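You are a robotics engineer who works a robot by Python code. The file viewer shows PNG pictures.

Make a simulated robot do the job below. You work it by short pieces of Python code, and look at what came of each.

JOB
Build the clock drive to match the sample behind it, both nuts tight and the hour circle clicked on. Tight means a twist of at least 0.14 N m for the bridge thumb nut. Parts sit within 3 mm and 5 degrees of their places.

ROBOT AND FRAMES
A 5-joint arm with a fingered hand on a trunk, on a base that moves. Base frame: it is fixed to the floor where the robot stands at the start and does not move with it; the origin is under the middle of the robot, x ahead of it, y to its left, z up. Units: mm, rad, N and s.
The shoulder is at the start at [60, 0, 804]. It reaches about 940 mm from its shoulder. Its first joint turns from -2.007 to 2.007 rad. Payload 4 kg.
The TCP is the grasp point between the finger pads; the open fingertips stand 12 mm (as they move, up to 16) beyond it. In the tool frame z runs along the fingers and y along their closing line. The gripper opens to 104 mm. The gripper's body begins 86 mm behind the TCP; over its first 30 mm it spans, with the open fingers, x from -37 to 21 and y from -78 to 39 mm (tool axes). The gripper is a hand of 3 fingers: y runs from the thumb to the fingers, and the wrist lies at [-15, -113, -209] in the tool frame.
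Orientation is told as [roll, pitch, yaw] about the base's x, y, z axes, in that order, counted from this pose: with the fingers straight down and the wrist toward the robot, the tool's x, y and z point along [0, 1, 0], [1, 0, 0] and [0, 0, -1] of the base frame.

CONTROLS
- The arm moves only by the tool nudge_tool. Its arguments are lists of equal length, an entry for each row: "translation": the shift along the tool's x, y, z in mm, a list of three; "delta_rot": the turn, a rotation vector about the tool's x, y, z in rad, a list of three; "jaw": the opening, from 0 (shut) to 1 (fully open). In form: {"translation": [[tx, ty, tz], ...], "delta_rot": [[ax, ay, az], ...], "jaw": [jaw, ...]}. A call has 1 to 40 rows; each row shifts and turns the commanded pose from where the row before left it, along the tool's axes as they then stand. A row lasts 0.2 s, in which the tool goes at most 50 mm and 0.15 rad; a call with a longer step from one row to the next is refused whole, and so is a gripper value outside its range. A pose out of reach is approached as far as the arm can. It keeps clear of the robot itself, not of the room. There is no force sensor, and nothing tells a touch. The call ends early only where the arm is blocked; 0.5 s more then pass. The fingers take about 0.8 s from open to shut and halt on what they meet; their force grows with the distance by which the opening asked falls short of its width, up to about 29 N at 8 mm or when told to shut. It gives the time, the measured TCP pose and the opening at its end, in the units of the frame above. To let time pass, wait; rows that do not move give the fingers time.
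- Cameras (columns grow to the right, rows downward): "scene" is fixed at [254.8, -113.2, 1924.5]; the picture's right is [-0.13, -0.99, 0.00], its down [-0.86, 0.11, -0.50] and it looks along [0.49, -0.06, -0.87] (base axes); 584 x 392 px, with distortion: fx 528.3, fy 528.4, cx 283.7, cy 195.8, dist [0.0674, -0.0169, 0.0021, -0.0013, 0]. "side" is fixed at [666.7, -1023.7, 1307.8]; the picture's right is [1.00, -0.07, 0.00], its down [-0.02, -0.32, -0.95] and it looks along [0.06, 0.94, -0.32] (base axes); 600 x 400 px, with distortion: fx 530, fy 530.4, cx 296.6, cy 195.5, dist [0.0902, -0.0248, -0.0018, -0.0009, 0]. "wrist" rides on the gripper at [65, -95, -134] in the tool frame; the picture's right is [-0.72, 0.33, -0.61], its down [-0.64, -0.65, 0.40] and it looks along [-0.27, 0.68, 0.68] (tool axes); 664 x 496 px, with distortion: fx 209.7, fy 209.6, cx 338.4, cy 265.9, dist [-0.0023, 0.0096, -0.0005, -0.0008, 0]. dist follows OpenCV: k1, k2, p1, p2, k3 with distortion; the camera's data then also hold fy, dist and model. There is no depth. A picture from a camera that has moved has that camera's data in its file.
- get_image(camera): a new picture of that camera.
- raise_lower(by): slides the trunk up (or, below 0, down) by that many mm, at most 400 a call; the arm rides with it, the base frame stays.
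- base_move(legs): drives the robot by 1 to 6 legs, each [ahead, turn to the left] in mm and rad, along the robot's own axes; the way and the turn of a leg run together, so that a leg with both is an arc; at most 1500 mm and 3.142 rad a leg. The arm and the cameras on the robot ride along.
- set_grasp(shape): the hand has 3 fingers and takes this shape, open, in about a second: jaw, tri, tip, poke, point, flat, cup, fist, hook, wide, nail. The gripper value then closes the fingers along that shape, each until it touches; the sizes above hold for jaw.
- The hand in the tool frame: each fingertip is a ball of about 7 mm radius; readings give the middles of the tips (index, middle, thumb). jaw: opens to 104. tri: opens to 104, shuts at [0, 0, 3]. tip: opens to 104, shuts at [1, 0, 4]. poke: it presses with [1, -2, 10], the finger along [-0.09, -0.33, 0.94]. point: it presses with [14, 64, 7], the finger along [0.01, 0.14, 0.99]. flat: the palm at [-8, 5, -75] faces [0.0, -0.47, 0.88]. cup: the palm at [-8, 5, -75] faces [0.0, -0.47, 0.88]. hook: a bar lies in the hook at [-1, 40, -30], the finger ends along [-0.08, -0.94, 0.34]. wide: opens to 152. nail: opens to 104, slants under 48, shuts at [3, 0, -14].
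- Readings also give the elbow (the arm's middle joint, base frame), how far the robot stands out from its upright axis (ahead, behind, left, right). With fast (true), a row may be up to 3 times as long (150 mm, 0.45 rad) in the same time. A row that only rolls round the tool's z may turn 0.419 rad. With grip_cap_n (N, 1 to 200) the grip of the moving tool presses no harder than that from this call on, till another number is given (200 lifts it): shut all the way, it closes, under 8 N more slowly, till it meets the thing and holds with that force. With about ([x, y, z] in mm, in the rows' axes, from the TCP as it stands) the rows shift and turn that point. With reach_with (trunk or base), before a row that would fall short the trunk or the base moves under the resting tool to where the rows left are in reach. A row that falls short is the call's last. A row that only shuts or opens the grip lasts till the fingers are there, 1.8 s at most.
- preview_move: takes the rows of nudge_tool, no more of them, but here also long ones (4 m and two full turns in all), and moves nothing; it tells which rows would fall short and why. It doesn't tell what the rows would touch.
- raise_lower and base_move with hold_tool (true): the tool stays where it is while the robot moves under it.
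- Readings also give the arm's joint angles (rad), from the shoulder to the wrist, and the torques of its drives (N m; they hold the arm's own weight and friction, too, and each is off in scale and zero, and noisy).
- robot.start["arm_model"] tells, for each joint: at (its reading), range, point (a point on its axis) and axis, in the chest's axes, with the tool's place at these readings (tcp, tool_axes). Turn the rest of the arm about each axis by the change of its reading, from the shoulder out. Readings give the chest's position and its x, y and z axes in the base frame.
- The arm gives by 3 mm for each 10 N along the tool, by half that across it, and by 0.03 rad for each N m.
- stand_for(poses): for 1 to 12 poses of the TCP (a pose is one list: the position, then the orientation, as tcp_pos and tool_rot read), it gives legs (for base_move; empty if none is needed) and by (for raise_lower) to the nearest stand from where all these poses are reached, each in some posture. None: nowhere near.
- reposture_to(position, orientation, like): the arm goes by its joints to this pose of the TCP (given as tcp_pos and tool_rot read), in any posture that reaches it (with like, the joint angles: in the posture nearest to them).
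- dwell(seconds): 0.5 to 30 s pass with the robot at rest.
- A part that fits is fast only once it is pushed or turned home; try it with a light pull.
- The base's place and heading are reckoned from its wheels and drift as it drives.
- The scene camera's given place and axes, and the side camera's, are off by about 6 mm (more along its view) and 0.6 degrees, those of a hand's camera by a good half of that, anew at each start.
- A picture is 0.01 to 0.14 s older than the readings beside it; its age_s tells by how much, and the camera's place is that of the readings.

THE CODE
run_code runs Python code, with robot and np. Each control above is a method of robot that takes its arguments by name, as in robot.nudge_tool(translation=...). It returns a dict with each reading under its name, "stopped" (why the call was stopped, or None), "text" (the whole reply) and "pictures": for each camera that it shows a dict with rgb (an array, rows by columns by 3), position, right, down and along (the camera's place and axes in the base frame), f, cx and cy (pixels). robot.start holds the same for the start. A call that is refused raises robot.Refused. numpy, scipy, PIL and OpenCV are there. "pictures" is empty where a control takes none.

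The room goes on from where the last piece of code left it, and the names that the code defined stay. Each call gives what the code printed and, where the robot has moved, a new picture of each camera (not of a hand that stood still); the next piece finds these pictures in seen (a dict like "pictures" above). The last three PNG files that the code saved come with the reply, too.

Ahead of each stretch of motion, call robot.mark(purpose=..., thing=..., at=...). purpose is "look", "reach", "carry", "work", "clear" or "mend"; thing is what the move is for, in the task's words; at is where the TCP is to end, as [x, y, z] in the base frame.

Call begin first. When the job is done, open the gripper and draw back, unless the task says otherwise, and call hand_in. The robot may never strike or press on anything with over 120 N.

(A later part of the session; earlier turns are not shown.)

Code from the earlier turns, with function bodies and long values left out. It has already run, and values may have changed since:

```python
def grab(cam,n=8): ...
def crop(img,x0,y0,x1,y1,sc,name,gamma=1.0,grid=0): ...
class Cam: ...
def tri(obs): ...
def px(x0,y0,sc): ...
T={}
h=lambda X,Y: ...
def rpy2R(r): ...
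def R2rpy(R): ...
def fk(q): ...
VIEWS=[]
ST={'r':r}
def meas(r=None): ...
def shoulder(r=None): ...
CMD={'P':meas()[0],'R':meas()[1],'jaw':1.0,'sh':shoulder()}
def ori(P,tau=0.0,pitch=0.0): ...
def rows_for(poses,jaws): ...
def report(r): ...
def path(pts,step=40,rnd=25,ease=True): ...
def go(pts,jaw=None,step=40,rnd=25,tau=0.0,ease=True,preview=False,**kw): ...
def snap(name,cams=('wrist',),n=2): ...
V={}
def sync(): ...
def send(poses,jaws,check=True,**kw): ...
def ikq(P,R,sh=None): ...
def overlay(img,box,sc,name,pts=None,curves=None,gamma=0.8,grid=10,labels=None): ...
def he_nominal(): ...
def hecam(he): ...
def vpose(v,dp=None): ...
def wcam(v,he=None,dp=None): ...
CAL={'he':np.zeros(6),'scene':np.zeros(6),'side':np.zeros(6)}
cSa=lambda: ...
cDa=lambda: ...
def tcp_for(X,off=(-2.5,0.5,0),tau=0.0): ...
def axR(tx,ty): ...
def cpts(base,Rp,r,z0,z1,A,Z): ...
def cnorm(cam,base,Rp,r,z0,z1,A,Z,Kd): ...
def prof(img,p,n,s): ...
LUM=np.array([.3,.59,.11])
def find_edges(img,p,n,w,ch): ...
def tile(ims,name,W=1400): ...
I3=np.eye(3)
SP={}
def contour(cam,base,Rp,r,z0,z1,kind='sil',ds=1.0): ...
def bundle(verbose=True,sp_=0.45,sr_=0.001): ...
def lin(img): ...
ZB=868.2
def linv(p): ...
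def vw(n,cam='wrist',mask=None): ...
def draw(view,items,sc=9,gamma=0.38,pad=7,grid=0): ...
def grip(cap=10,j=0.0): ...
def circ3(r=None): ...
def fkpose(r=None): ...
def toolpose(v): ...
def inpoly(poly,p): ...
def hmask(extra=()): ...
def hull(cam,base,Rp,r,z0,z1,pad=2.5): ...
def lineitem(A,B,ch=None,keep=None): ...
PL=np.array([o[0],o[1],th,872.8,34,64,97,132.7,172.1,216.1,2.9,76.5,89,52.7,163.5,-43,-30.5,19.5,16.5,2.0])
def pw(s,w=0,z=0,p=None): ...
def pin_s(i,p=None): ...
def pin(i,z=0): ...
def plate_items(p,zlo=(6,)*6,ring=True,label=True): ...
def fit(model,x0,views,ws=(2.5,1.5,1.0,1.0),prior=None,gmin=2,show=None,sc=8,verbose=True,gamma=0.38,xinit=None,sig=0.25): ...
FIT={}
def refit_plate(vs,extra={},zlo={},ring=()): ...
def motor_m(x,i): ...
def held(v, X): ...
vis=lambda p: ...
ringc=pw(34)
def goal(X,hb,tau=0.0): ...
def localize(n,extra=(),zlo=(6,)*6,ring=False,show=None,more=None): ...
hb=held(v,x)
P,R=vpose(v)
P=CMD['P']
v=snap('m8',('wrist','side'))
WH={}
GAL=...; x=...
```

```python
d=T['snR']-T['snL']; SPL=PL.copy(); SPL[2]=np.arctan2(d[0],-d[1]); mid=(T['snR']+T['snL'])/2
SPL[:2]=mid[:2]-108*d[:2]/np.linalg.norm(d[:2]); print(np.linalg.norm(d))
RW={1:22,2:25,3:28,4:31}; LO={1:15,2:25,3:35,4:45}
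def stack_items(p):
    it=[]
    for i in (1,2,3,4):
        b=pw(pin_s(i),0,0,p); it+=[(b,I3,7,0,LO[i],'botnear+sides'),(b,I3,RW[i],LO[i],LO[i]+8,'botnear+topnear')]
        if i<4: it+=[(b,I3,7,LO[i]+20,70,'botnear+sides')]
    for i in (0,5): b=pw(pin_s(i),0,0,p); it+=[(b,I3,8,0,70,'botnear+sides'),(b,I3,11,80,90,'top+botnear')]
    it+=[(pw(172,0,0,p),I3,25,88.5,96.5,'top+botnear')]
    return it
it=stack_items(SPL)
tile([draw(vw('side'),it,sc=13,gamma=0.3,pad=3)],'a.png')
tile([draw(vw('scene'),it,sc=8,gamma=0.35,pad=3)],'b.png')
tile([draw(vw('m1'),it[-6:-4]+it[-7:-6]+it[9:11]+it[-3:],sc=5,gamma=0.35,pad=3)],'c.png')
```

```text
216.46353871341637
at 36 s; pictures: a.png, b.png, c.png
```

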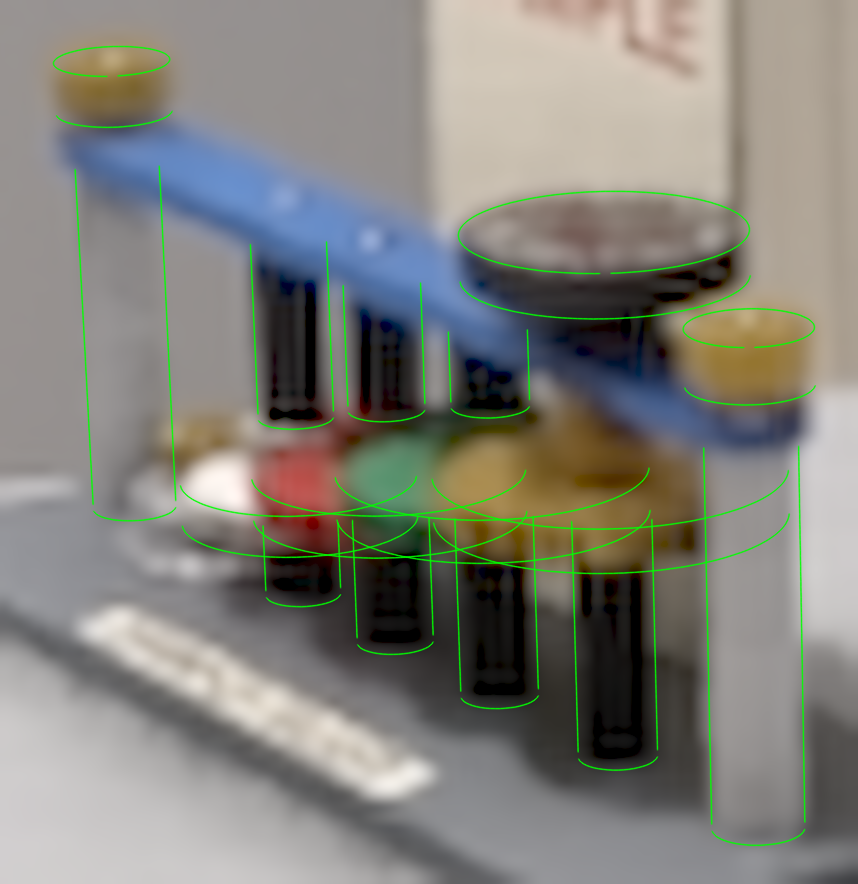

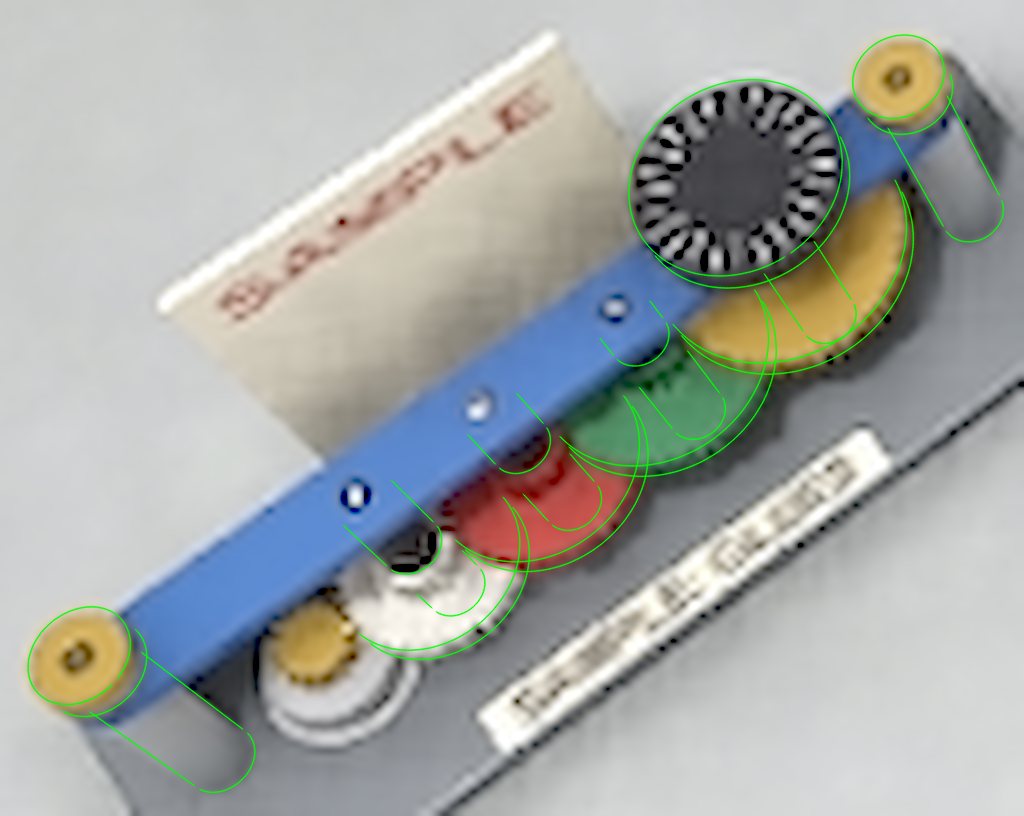

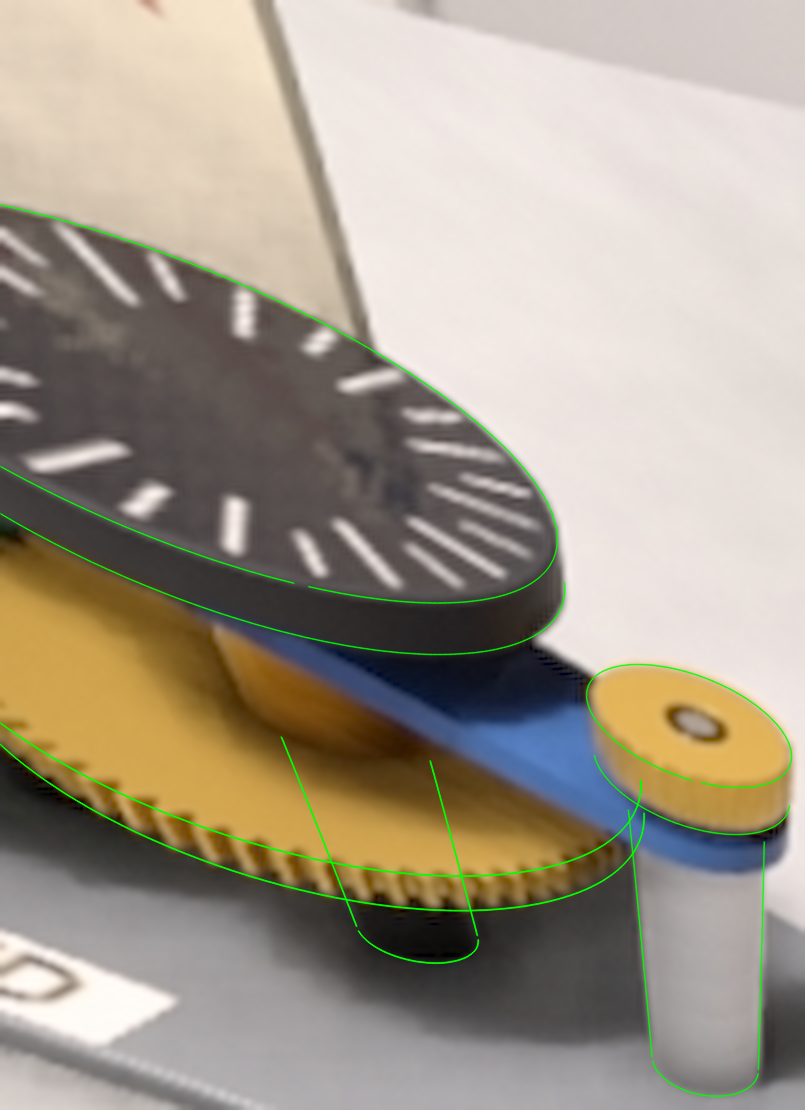

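```python
ERR=np.array([1.0,-1.2,1.5])
SPP={k:np.r_[SP[k][:2],ZB] for k in SP}; SPH=dict(A=35,B=25,C=45,D=35,E=25,F=15,G=15)
HANDO=[(322,272),(340,255),(352,244),(400,213),(450,220),(664,232),(664,500),(535,500),(495,385),(425,325),(362,356),(330,354),(303,338),(305,320),(345,312),(348,300),(330,292)]
def omask(extra=()): return lambda p: ~np.any([inpoly(q,p) for q in [HANDO,*extra]],axis=0)
def see_standing(n,X,r,h,ch=LUM,kind='sil',show='a.png',z0=0,gmin=2):
    x,sd=fit(lambda x,i:[(x,I3,r,z0,h,kind,ch)],X,[vw(n,mask=omask())],ws=(3,2,1.2,1),prior=[2,2,0.35],show=show,sc=10,verbose=False,gmin=gmin)
    print('seen',x,'vs known',x-X,'sd',sd,FIT); return x
OFFS=np.array([-2.4,-0.4,0])
X=SPP['F']; G=tcp_for(X+[0,0,14.8],OFFS)
robot.mark(purpose='reach',thing='15 mm spacer',at=G.round().tolist())
go([G+[25,110,95],G+[0,0,45]-ERR],step=42,rnd=80,jaw=0.28)
v=snap('f1',('wrist',))
x=see_standing('f1',X,7,15)
print('err',vpose(v)[0]-CMD['P'])
```

```text
t 39.5 tcp [ 864.3 -409.4  927. ] err [ 0.48 -0.08  0.5 ] rot err(deg) [0.06 0.06 0.18] w 29.3 stop None
seen [ 863.46 -413.26  868.22] vs known [-0.15 -0.63  0.02] sd [0.16 0.2  0.34] {'n': 40, 'med': np.float64(0.06923984445737456)}
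err [ 0.41 -0.33  0.35]
at 40 s; pictures: scene, wrist, side, a.png
```

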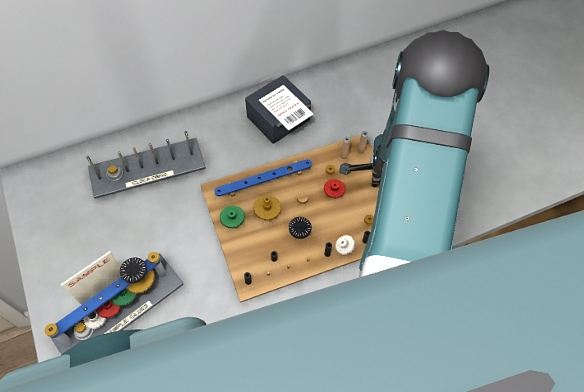

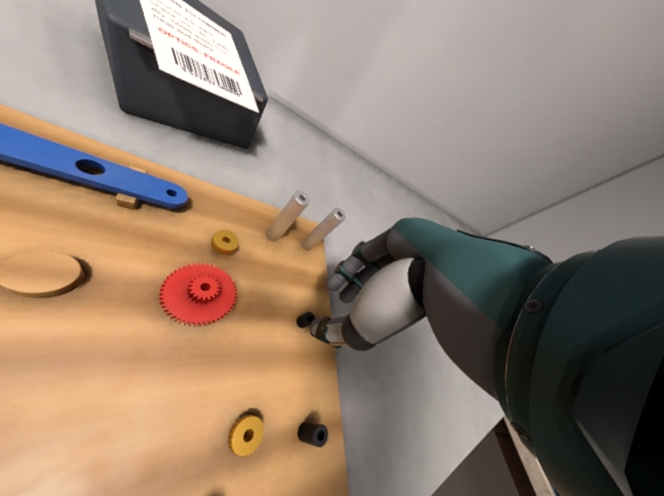

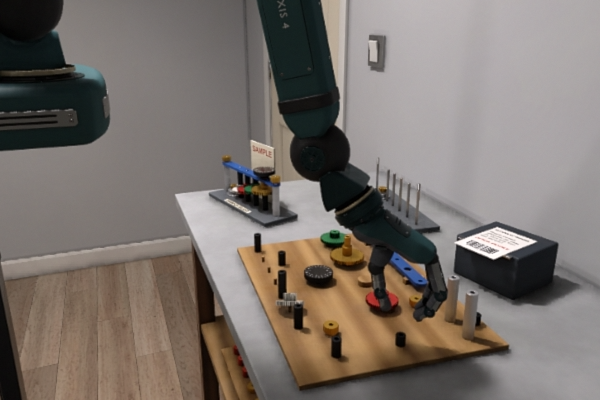

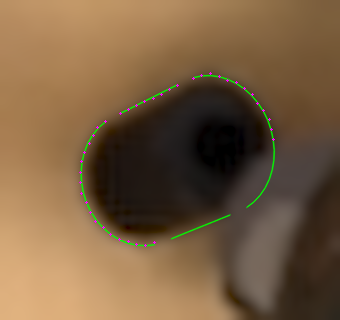

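```python
def descend_to(X,dz,off,n,jaw=None,tau=0.0,step=18):
    """X: part base as seen in view n; TCP to end dz over it"""
    e=vpose(V[n])[0]-CMD['P']; G=tcp_for(X+[0,0,dz],off,tau)-e
    go([G+[0,0,14],G],step=step,jaw=jaw,tau=tau,rnd=6); return G
descend_to(x,14.8,OFFS,'f1',jaw=0.24)
grip(5); print(circ3())
v=snap('f2',('wrist','side'))
P,R=vpose(v); print('part in tool',held(v,x))
tile([draw(w_,[(x,I3,7,0,15,'sil+topnear')],sc=14,pad=16,gamma=0.3) for w_ in (vw('f2'),vw('f2','side'))],'a.png')
```

```text
t 40.9 tcp [ 863.3 -411.3  883. ] err [-0.97 -0.47  0.33] rot err(deg) [ 0.06 -0.06  0.04] w 25.5 stop None
t 42.2 tcp [ 862.9 -411.4  882.8] err [-1.37 -0.57  0.13] rot err(deg) [ 0.06 -0.06  0.04] w 8.9 stop None
[[6.6, 10.5, 3.0], [-11.3, 9.2, 4.6], [0.1, -12.2, 2.8]]
(array([-1.68,  0.59]), np.float64(12.912501650329348))
part in tool [-2.13  0.57 14.91]
at 42 s; pictures: scene, wrist, side, a.png
```

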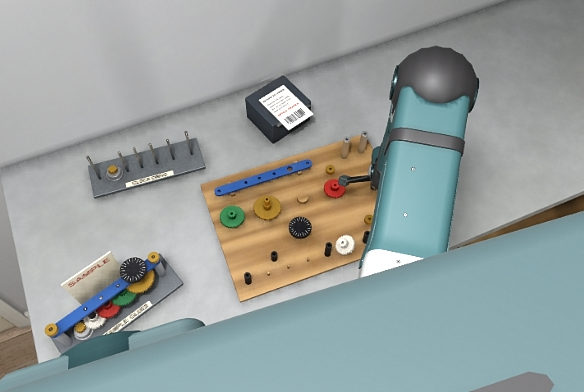

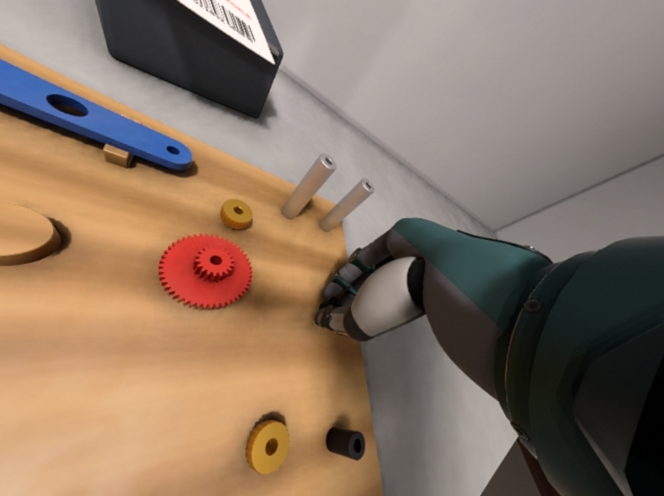

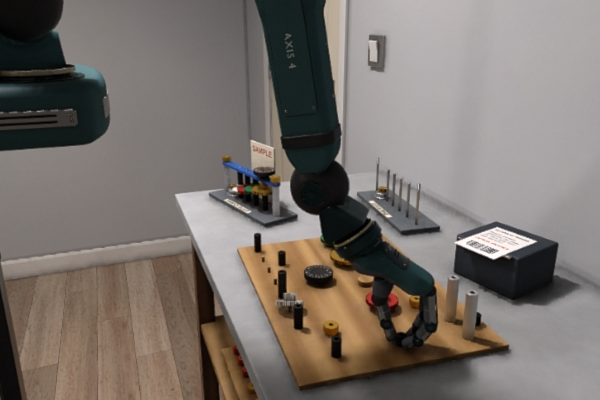

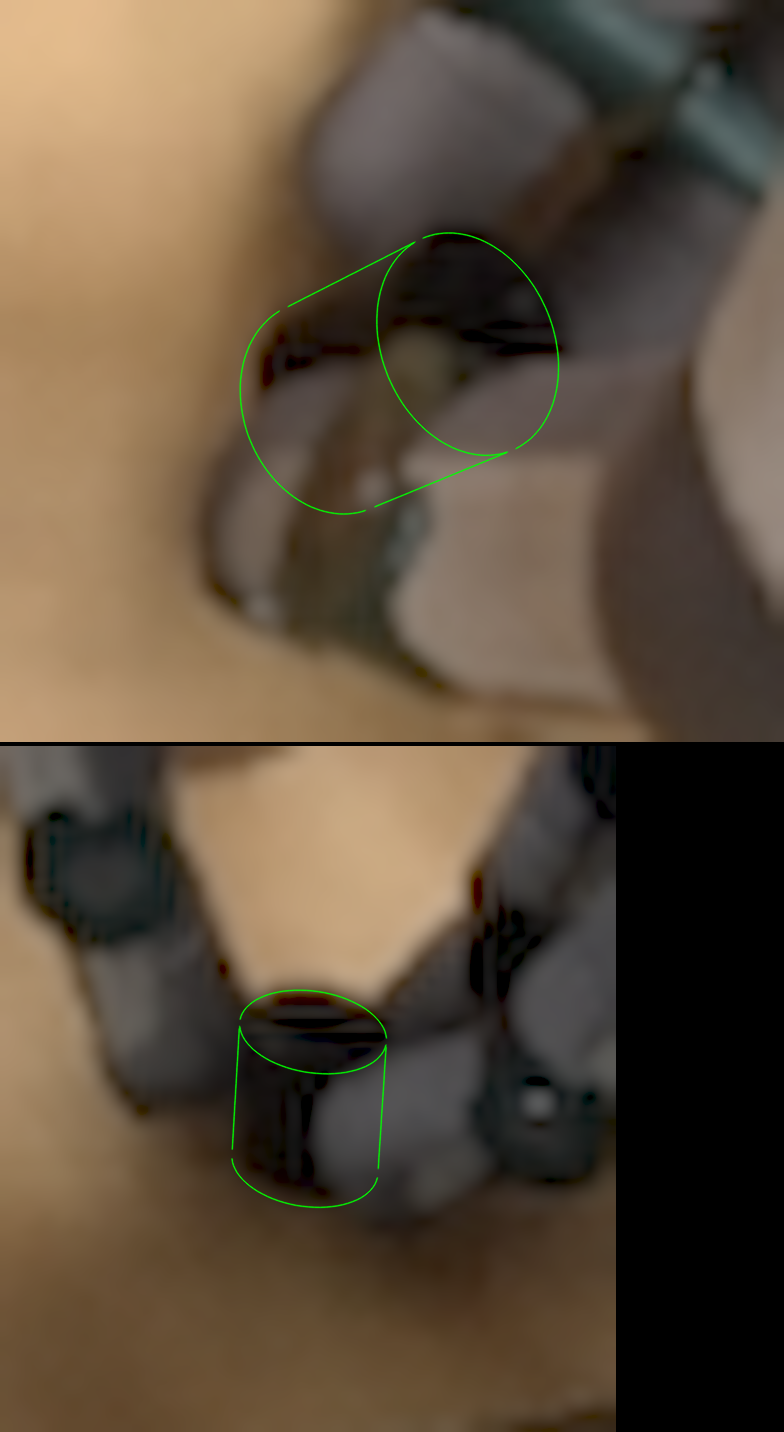

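```python
hb=np.array([-1.9,0.6,14.9]); HP=76.5
def carry_to_pin(i,hb,name,thing,gap=7,lift=70,top=None,err=(1.2,-0.9,1.3),tau=0.0,via=None,endz=None):
    top=HP if top is None else top
    G=tcp_for(pin(i,top+gap),hb,tau)-np.array(err); P=CMD['P']
    robot.mark(purpose='carry',thing=thing,at=(G+[0,0,-30] if endz is None else np.r_[G[:2],endz]).round().tolist())
    zc=max(G[2]+18,PL[3]+90+hb[2]+12)
    d=(G-P)[:2]; d/=np.linalg.norm(d)
    pts=[P+[0,0,lift]]+(via or [])+[np.r_[G[:2]-25*d,zc],G]
    go(pts,step=38,rnd=40,tau=tau)
    v=snap(name,('wrist','side')); print(v['r']['fingertips'],circ3()); return v
v=carry_to_pin(1,hb,'f3','15 mm spacer')
P,R=vpose(v)
localize('f3',[hull(wcam(v),P+R@hb,I3,7,0,15)],zlo=(6,25,6,6,6,6))
P,R=vpose(v); b=P+R@hb; print('offset',b-pin(1,HP))
tile([draw(w_,[(b,I3,7,0,15,'sil+topnear'),(pin(1),I3,3,50,HP,'sides+top')],sc=14,pad=12,gamma=0.3) for w_ in (vw('f3'),vw('f3','side'))],'a.png')
```

```text
t 46.5 tcp [977.9 154.4 971. ] err [1.18 0.67 1.98] rot err(deg) [-0.06 -0.06  0.14] w 7.0 stop None
[[5.8, 11.1, 4.0], [-11.3, 9.2, 4.6], [0.5, -12.6, 2.6]] (array([-1.66,  0.33]), np.float64(13.104259725275792))
loc f3 [ 0.5  -0.58  0.08] [ 0.01 -0.01 -0.02] sd [0.09 0.07 0.19] {'n': 524, 'med': np.float64(0.10875325214115153)} err [ 1.11 -0.46  1.85]
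offset [-0.08  0.43  7.55]
at 47 s; pictures: scene, wrist, side, a.png
```

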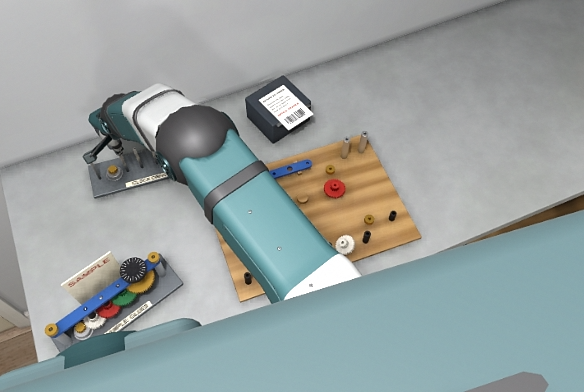

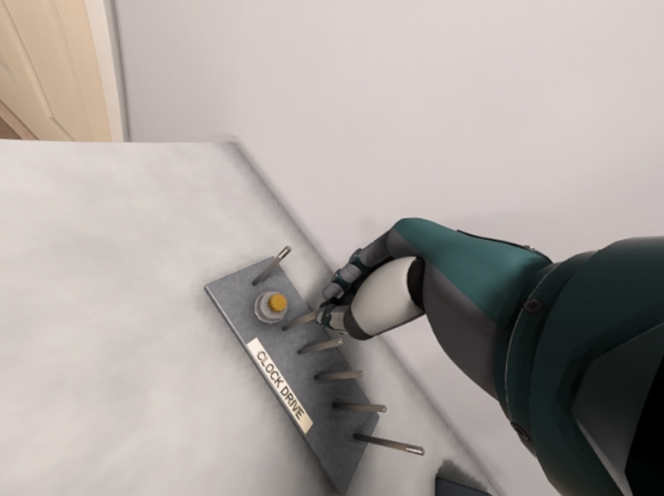

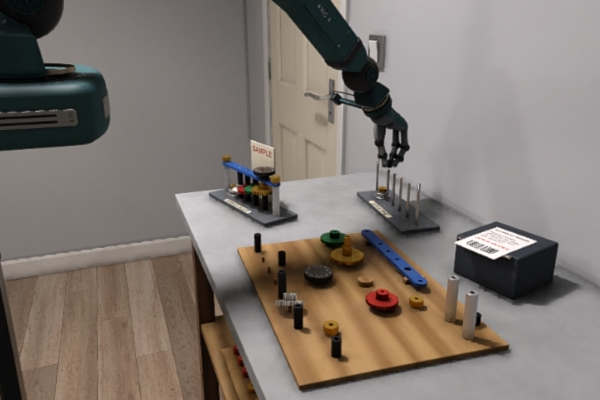

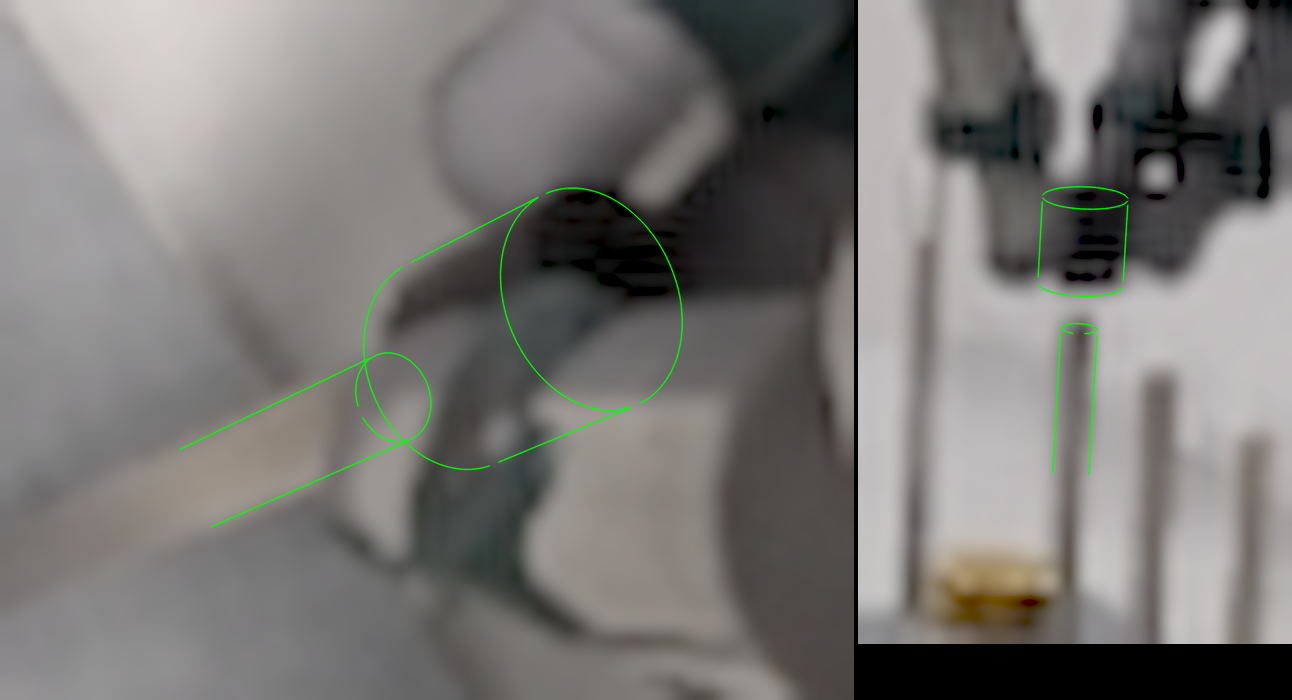

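```python
_crop=crop
def crop(img,x0,y0,x1,y1,sc,name,gamma=1.0,grid=0):
    if gamma<0.45: img=(np.clip(img,0,255)/255)**(1/2.2)*255; gamma*=2.2
    return _crop(img,x0,y0,x1,y1,sc,name,gamma,grid)
v=V['f3']; hc=hecam(CAL['he']); tp=[hc.proj(t) for t in v['r']['fingertips']]; print(tp)
tile([overlay(v['wrist']['avg'],(305,280,360,342),14,None,tp,gamma=0.55,grid=5),crop(v['side']['avg'],374,148,404,180,18,None,0.55,5)],'a.png')
```

```text
[array([328.94, 291.88]), array([341.39, 304.98]), array([324.33, 316.36])]
at 47 s; pictures: a.png
```

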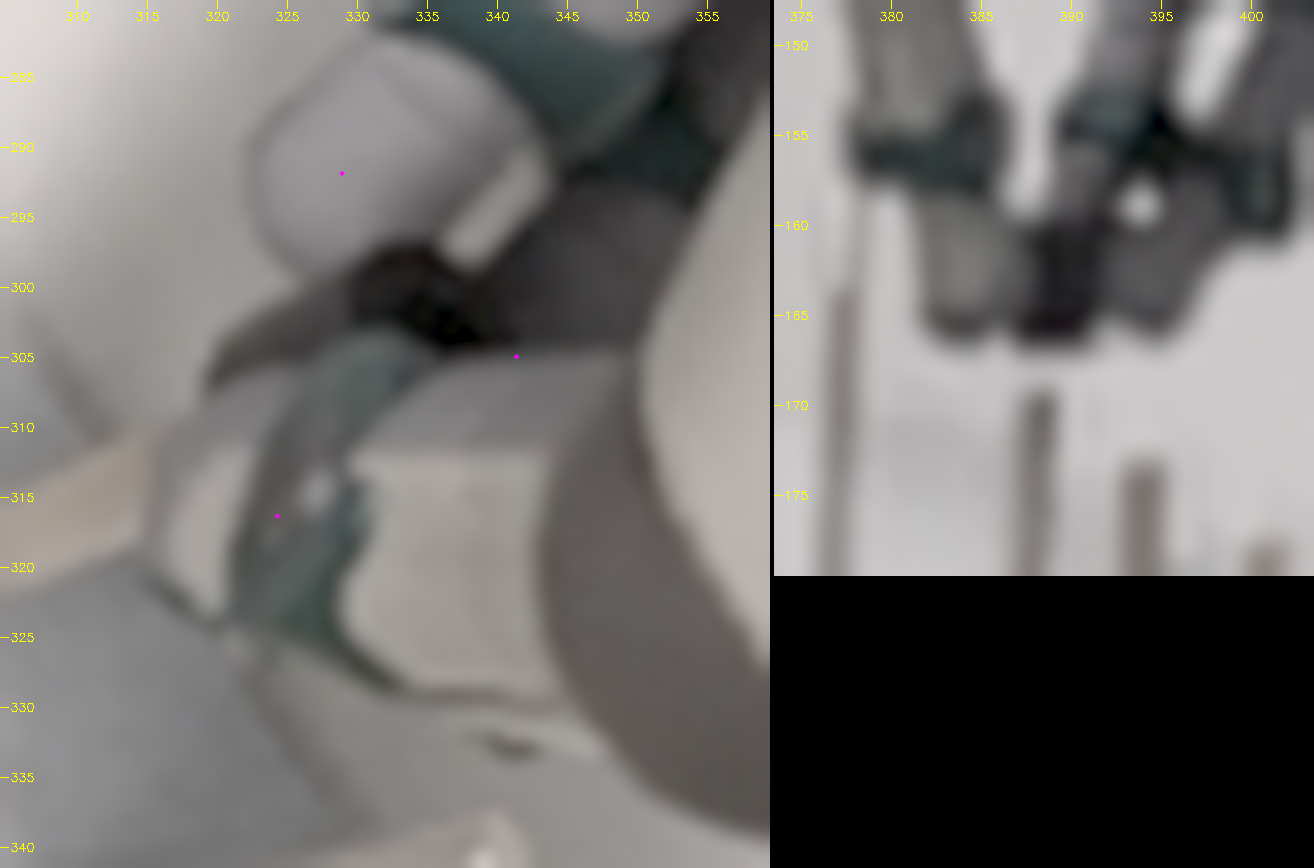

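```python
TH=np.array([(317.3,308),(320.5,304.9),(325.5,304.2),(328,302),(332,301.3),(336.5,303.2),(349,303),(352,285),(400,285),(400,345),(333,331.5),(321,326.8),(313,321),(313.3,314),(315,310)])-[324.33,316.36]
def thumbmask(v):
    t=hecam(CAL['he']).proj(v['r']['fingertips'][2]); return lambda p:~inpoly(TH+t,p)
def side_adj(n,i,zlo=30):
    """side camera shifted so that the pins line up locally"""
    return cDa()
def fit_tube(n,hb,h,r=7,ch=LUM,side=True,show='a.png',ptilt=0.05,pz=1.5,sidemask=None,rest=0.0,gmin=2,pc=0.6):
    v=V[n]; P,R=vpose(v); c3=circ3(v['r'])[0]; gz=hb[2]-3.7
    # x: centre at grip height (tool x,y), length below the grip, lean of the axis (tool x,y per unit up)
    def pose(x):
        ax=np.array([x[3],x[4],-1.]); ax/=np.linalg.norm(ax); bt=np.array([x[0],x[1],3.7])-ax*x[2]; a=R@ax
        return P+R@bt,axR(a[0]/a[2],a[1]/a[2]),bt,ax
    views=[vw(n,mask=thumbmask(v))]
    if side:
        cd=cDa(); zt=max(cd.proj(P+R@np.array(t))[1] for t in v['r']['fingertips'])+4.2; cb=cd.proj(P+R@hb)
        views.append(vw(n,'side',mask=sidemask or (lambda p:(p[:,1]>zt)|((p[:,1]>cb[1]-0.2)&(np.abs(p[:,0]-cb[0])<2.2)))))
    x,sd=fit(lambda x,i:[(*pose(x)[:2],r,0,h,'sil' if i==0 else 'botnear+sides',ch)],[c3[0]-0.2,c3[1],gz,0,0],views,ws=(2.5,1.5,1,1),prior=[pc,pc,pz,ptilt,ptilt],show=show,sc=14,verbose=False,gmin=gmin)
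    b,Rp,bt,ax=pose(x)
    print('tube: grip centre',x[:2],'below',x[2].round(2),'lean deg (tool)',np.degrees(x[3:]),'sd',sd[:3],np.degrees(sd[3:]),FIT,'bottom in tool',bt)
    return b,Rp,bt,ax
b,Rp,bt,ax=fit_tube('f3',hb,15)
print('offset',b-pin(1,HP))
```

```text
tube: grip centre [-2.15  1.12] below 10.31 lean deg (tool) [2.23 0.18] sd [0.23 0.39 0.47] [1.44 2.25] {'n': 30, 'med': np.float64(0.14692264338430247)} bottom in tool [-2.55  1.09 14.01]
offset [0.67 0.13 8.44]
at 47 s; pictures: a.png
```

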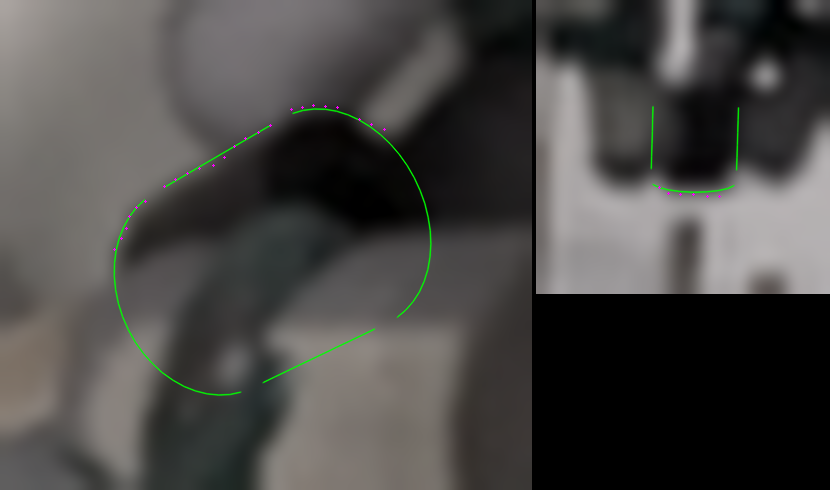

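```python
def imdiff(n1,n2,box=(305,280,360,342),name='a.png',sc=10):
    tile([crop(V[n]['wrist']['avg'],*box,sc,None,0.55,5) for n in (n1,n2)]+[crop(V[n]['side']['avg'],368,140,428,215,7,None,0.6,10) for n in (n1,n2)],name)
P=CMD['P']+[-0.45,-0.2,0]
go([P+[0,0,-4],P+[0,0,-13.5]],step=3.5,rnd=1,ease=False)
v=snap('f4',('wrist','side')); print(v['r']['fingertips'],v['r']['joint torques'],V['f3']['r']['joint torques'])
P,R=vpose(v); localize('f4',[hull(wcam(v),P+R@hb,I3,7,0,15)],zlo=(6,25,6,6,6,6))
b,Rp,bt,ax=fit_tube('f4',bt,15,side=False,show='b.png'); print('offset',b-pin(1,HP))
imdiff('f3','f4')
```

```text
t 47.6 tcp [976.7 153.  957.3] err [ 0.43 -0.53  1.78] rot err(deg) [-0.06 -0.06  0.14] w 6.9 stop None
[[5.8, 11.1, 4.0], [-10.5, 7.7, 3.9], [0.5, -12.6, 2.6]] [0.14, -22.75, 0.3, -7.51, -0.06, -0.93, 0.03] [0.01, -22.16, 0.29, -7.07, -0.03, -0.82, 0.07]
loc f4 [ 0.23 -0.63 -0.17] [ 0.    0.   -0.02] sd [0.08 0.06 0.17] {'n': 516, 'med': np.float64(0.10222162894749176)} err [ 0.66 -0.7   0.69]
tube: grip centre [-1.5  -0.08] below 8.67 lean deg (tool) [2.09 0.81] sd [0.27 0.48 0.68] [1.44 2.27] {'n': 26, 'med': np.float64(0.07868455215349154)} bottom in tool [-1.82 -0.2  12.36]
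offset [-1.7  -0.36 -4.57]
at 48 s; pictures: scene, wrist, side, b.png, a.png
```

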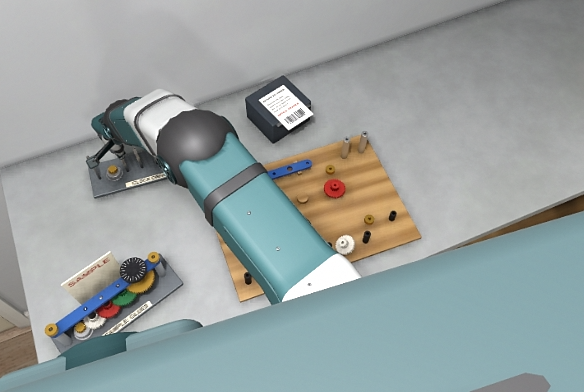

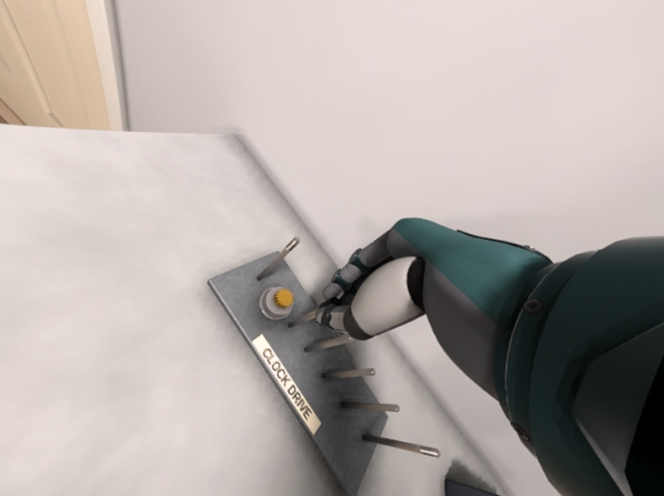

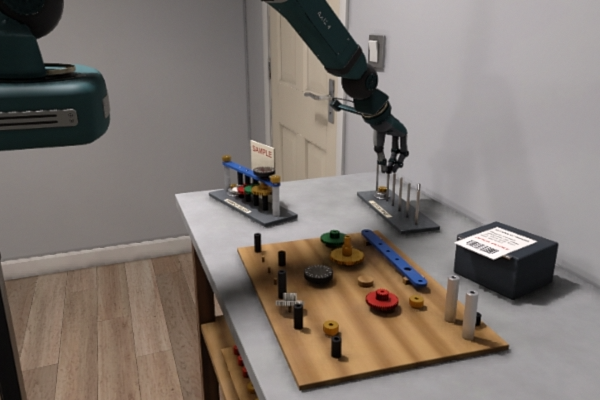

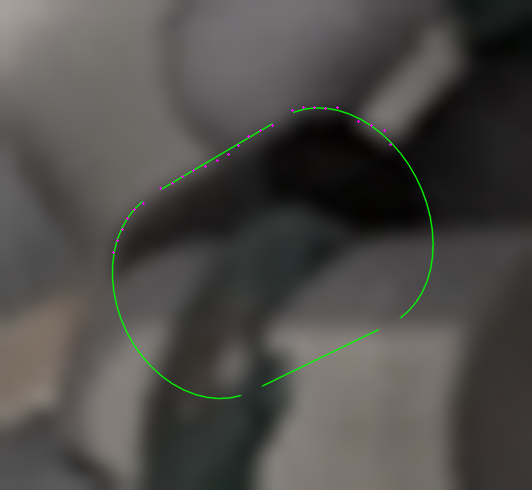

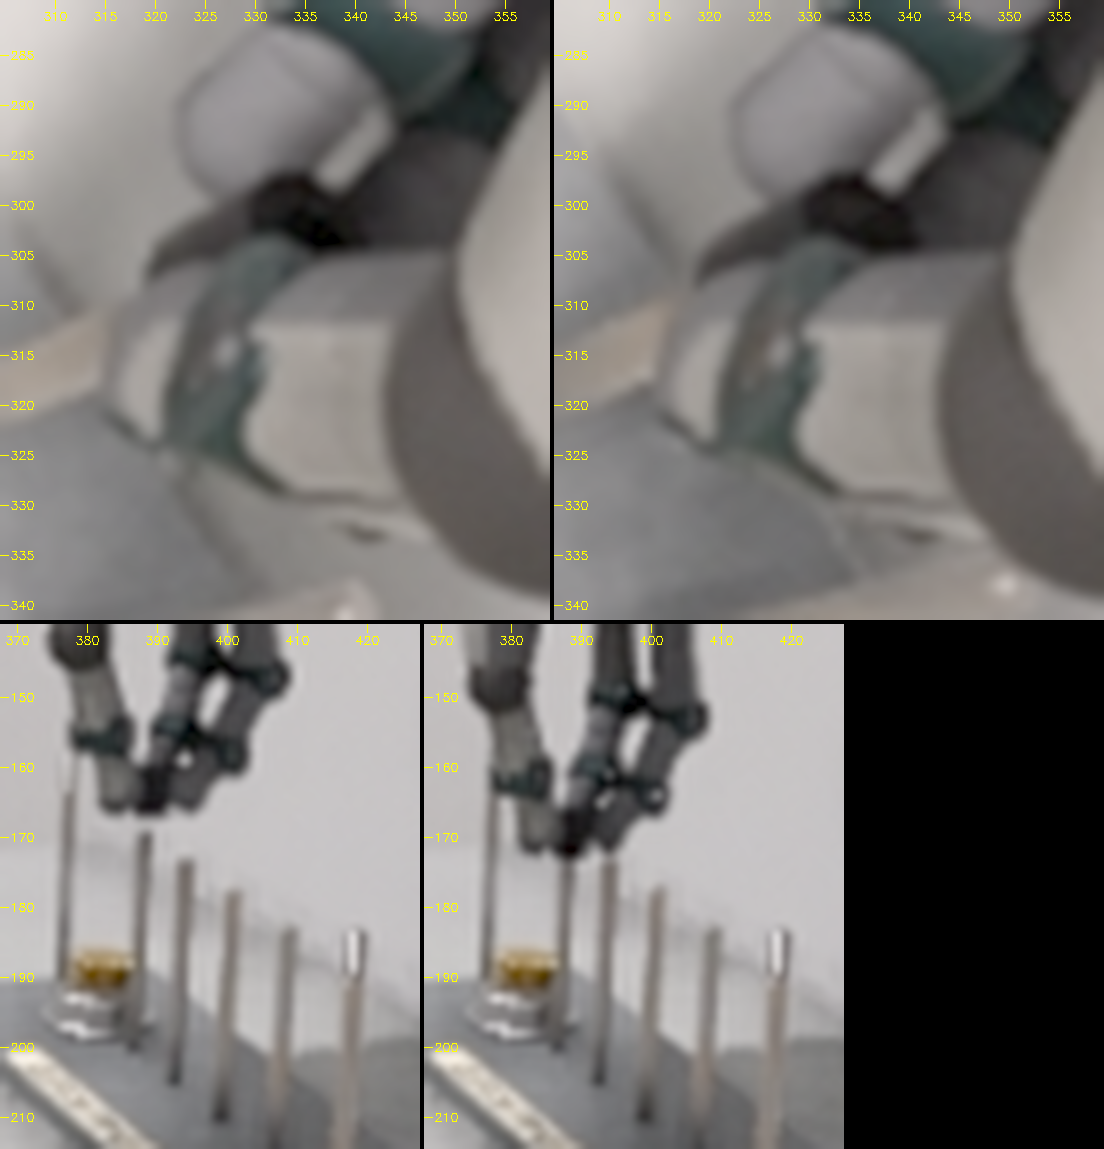

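```python
def slide_down(z,step=14,dxy=(0,0)):
    """straight down till the true TCP is at z"""
    e=vpose(VIEWS[-1])[0]-CMD['P']; P=CMD['P'].copy(); P[2]=z-e[2]; P[:2]+=dxy
    r=go([P],step=step); return meas()[0][2]-z
def release(thing,jaw,up,lift=0.0):
    P=CMD['P']; robot.mark(purpose='clear',thing=thing,at=(P+[0,0,up]).round().tolist())
    send([(P+[0,0,lift*.5],CMD['R']),(P+[0,0,lift],CMD['R']),(P+[0,0,lift],CMD['R'])],[jaw*0.6,jaw,jaw],check=False,quiet=True)
lag=slide_down(900,dxy=(0.4,0.1)); print('lag',lag)
assert lag<2.5
release('15 mm spacer',0.26,90)
go([CMD['P']+[0,0,85]],step=30,jaw=0.28)
v=snap('f5',('wrist','side')); localize('f5',zlo=(6,25,6,6,6,6))
tile([draw(w_,[(pin(1),I3,7,0,15,'sil+topnear')],sc=10,pad=20,gamma=0.3) for w_ in (vw('f5'),vw('f5','side'))],'a.png')
```

```text
t 49.3 tcp [976.  152.6 901.1] err [-0.67 -1.03  1.79] rot err(deg) [-0.17 -0.06  0.13] w 7.0 stop None
lag 1.1000000000000227
t 52.6 tcp [978.5 152.  985.4] err [ 1.83 -1.63  1.09] rot err(deg) [-0.17 -0.06  0.13] w 28.1 stop None
loc f5 [0.25 0.14 0.14] [-0.01 -0.   -0.01] sd [0.11 0.08 0.2 ] {'n': 477, 'med': np.float64(0.1125141670963264)} err [ 1.28 -0.87  1.56]
at 53 s; pictures: scene, wrist, side, a.png
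```

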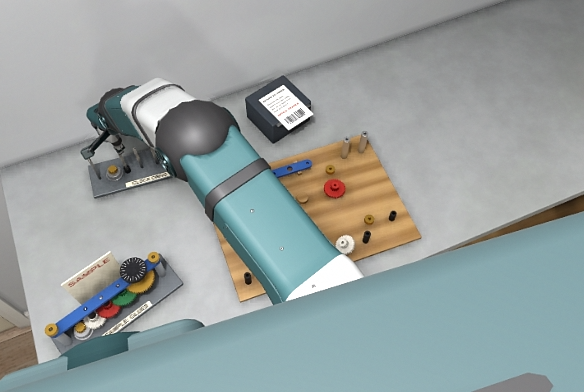

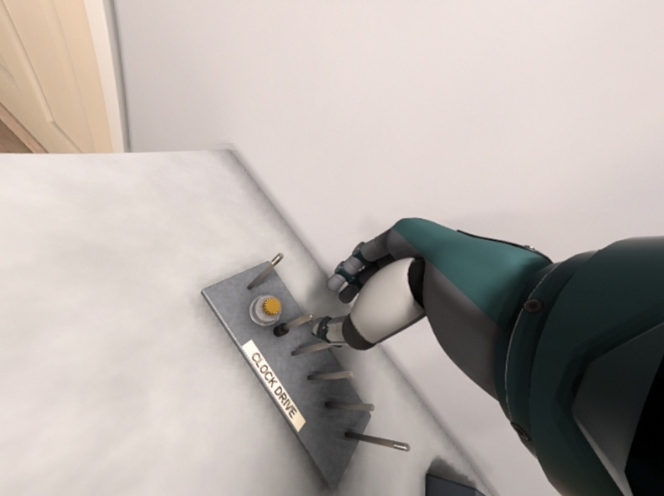

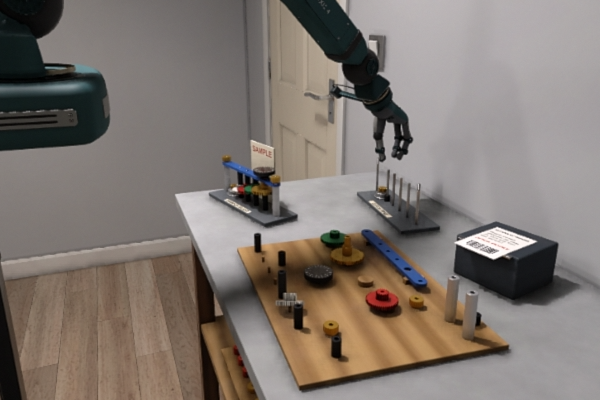

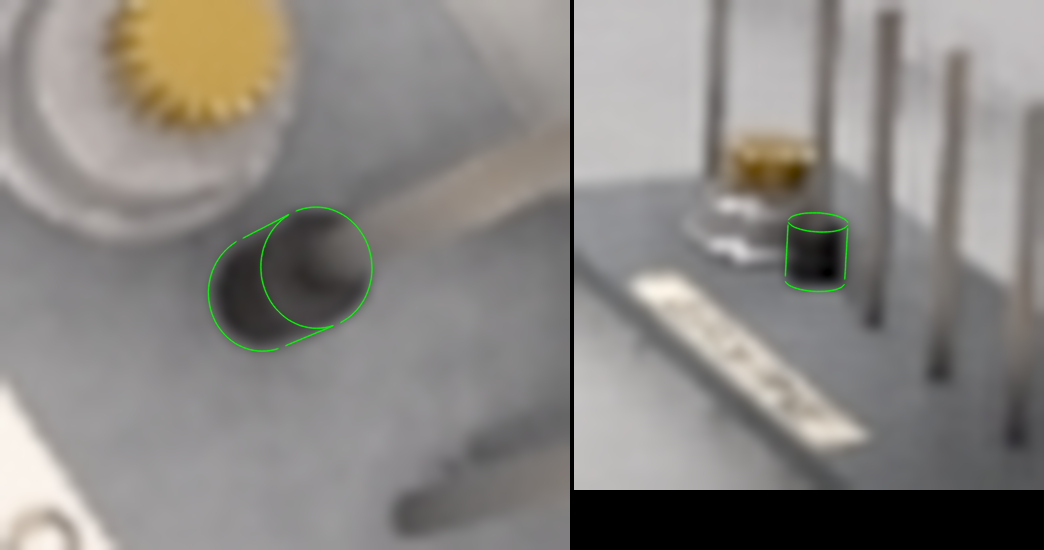

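```python
def approach(X,dz,off,name,thing,jaw,hover=45,tau=0.0,via=None,err=(0.3,-0.5,0.6)):
    G=tcp_for(X+[0,0,dz],off,tau); robot.mark(purpose='reach',thing=thing,at=G.round().tolist())
    H=G+[0,0,hover]-np.array(err); P=CMD['P']; d=(P-H)[:2]; d/=np.linalg.norm(d)
    pts=via if via is not None else [np.r_[H[:2]+70*d,max(H[2]+25,965)]]
    go(pts+[H],step=42,rnd=70,jaw=jaw,tau=tau)
    v=snap(name,('wrist',)); print('err',vpose(v)[0]-CMD['P']); return v
X=SPP['B']
approach(X,22.8,OFFS,'g1','25 mm spacer',0.28)
x=see_standing('g1',X,7,25)
assert np.linalg.norm((x-X)[:2])<2 and FIT['med']<0.25
descend_to(x,22.8,OFFS,'g1',jaw=0.24)
grip(5); print(circ3())
v=snap('g2',('wrist','side')); hb=held(v,x); print('part in tool',hb)
b,Rp,bt,ax=fit_tube('g2',hb,25,side=False,show='b.png',pz=0.5)
```

```text
t 55.4 tcp [ 713.  -155.6  936.3] err [ 0.9  -0.15  0.9 ] rot err(deg) [-0.34  0.17  0.19] w 28.1 stop None
err [ 0.57 -0.07  0.94]
seen [ 712.78 -158.1   868.25] vs known [0.32 0.28 0.05] sd [0.22 0.11 0.34] {'n': 46, 'med': np.float64(0.06535599841993353)}
t 56.9 tcp [ 711.4 -155.9  891.7] err [-0.75 -0.3   1.6 ] rot err(deg) [-0.23 -0.    0.17] w 25.2 stop None
t 58.2 tcp [ 711.4 -155.8  891.6] err [-0.75 -0.2   1.5 ] rot err(deg) [-0.23 -0.    0.17] w 5.1 stop None
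[[5.9, 8.2, 4.8], [-10.6, 9.7, 3.6], [0.0, -13.3, 3.6]]
(array([-3.24, -0.85]), np.float64(12.86389975921829))
part in tool [-2.27  0.64 22.39]
tube: grip centre [-3.34 -0.34] below 18.47 lean deg (tool) [ 1.94 -0.33] sd [0.28 0.45 0.47] [1.11 2.02] {'n': 20, 'med': np.float64(0.12302340112700473)} bottom in tool [-3.97 -0.24 22.16]
at 58 s; pictures: scene, wrist, side, a.png, b.png
```

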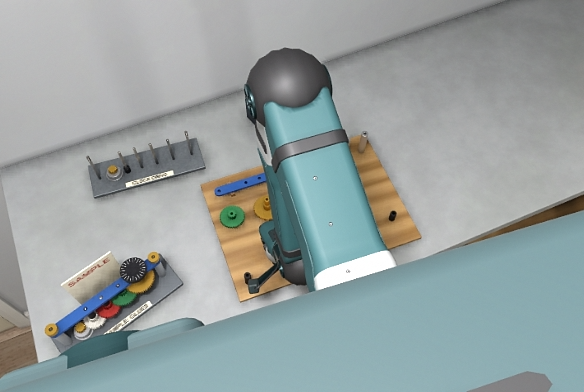

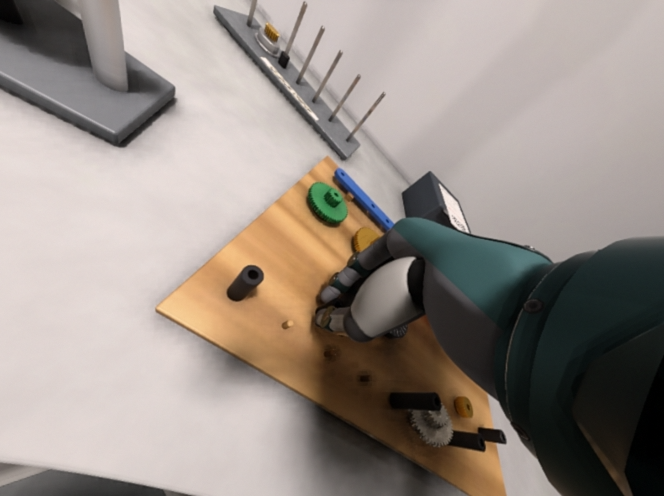

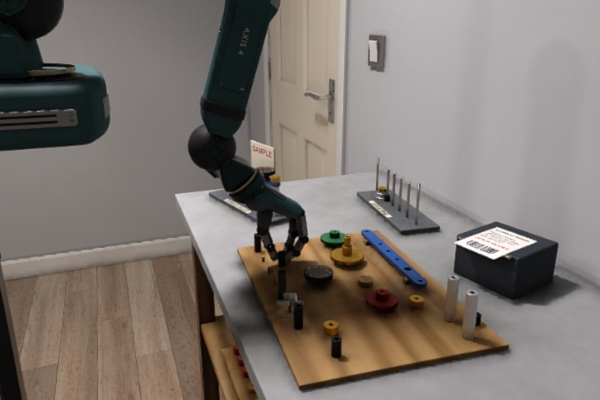

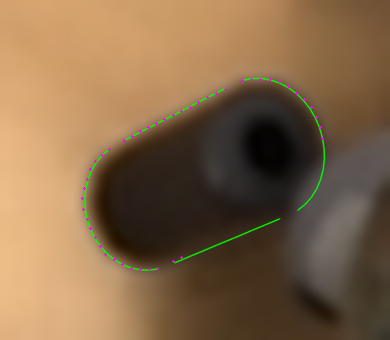

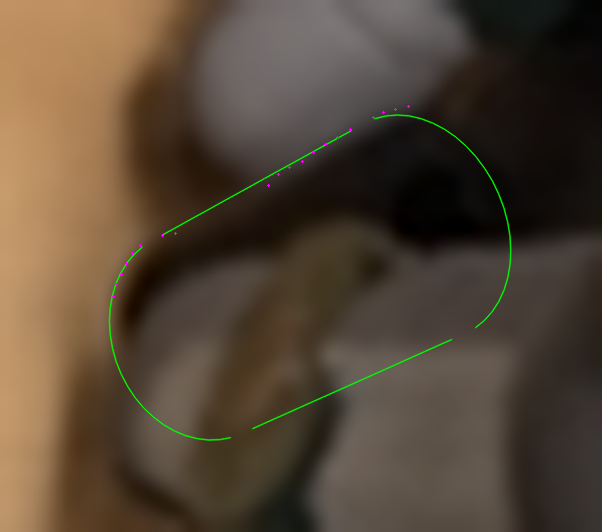

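```python
def thumbmask(v):
    hc=hecam(CAL['he']); t=hc.proj(v['r']['fingertips'][2]); ix=hc.proj(v['r']['fingertips'][0])
    return lambda p:~inpoly(TH+t,p)&(np.linalg.norm(p-ix-[0,2],axis=1)>6.0)
hb=np.array([-2.9,0.2,22.3])
ZLO=[6,25,6,6,6,6]
v=carry_to_pin(2,hb,'g3','25 mm spacer',lift=55,endz=897)
P,R=vpose(v); localize('g3',[hull(wcam(v),P+R@hb,I3,7,0,25)],zlo=ZLO)
b,Rp,bt,ax=fit_tube('g3',hb,25); print('offset',b-pin(2,HP))
tile([draw(w_,[(b,Rp,7,0,25,'sil'),(pin(2),I3,3,50,HP,'sides+top')],sc=12,pad=12,gamma=0.3) for w_ in (vw('g3'),vw('g3','side'))],'b.png')
```

```text
t 61.5 tcp [983.6 122.8 978.5] err [1.09 0.41 2.08] rot err(deg) [-0.23 -0.    0.1 ] w 3.8 stop None
[[5.8, 6.0, 3.8], [-10.6, 9.7, 3.6], [-1.1, -13.0, 2.8]] (array([-4.41, -1.05]), np.float64(12.402893439227052))
loc g3 [ 0.11 -1.   -0.02] [-0.02 -0.   -0.02] sd [0.08 0.07 0.18] {'n': 523, 'med': np.float64(0.11332375460887528)} err [ 1.19 -0.09  1.99]
tube: grip centre [-4.49 -0.69] below 18.15 lean deg (tool) [0.91 0.64] sd [0.34 0.35 0.31] [1.41 1.49] {'n': 35, 'med': np.float64(0.0847917961767949)} bottom in tool [-4.78 -0.9  21.84]
offset [ 0.02 -1.33  8.14]
at 61 s; pictures: scene, wrist, side, a.png, b.png
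```

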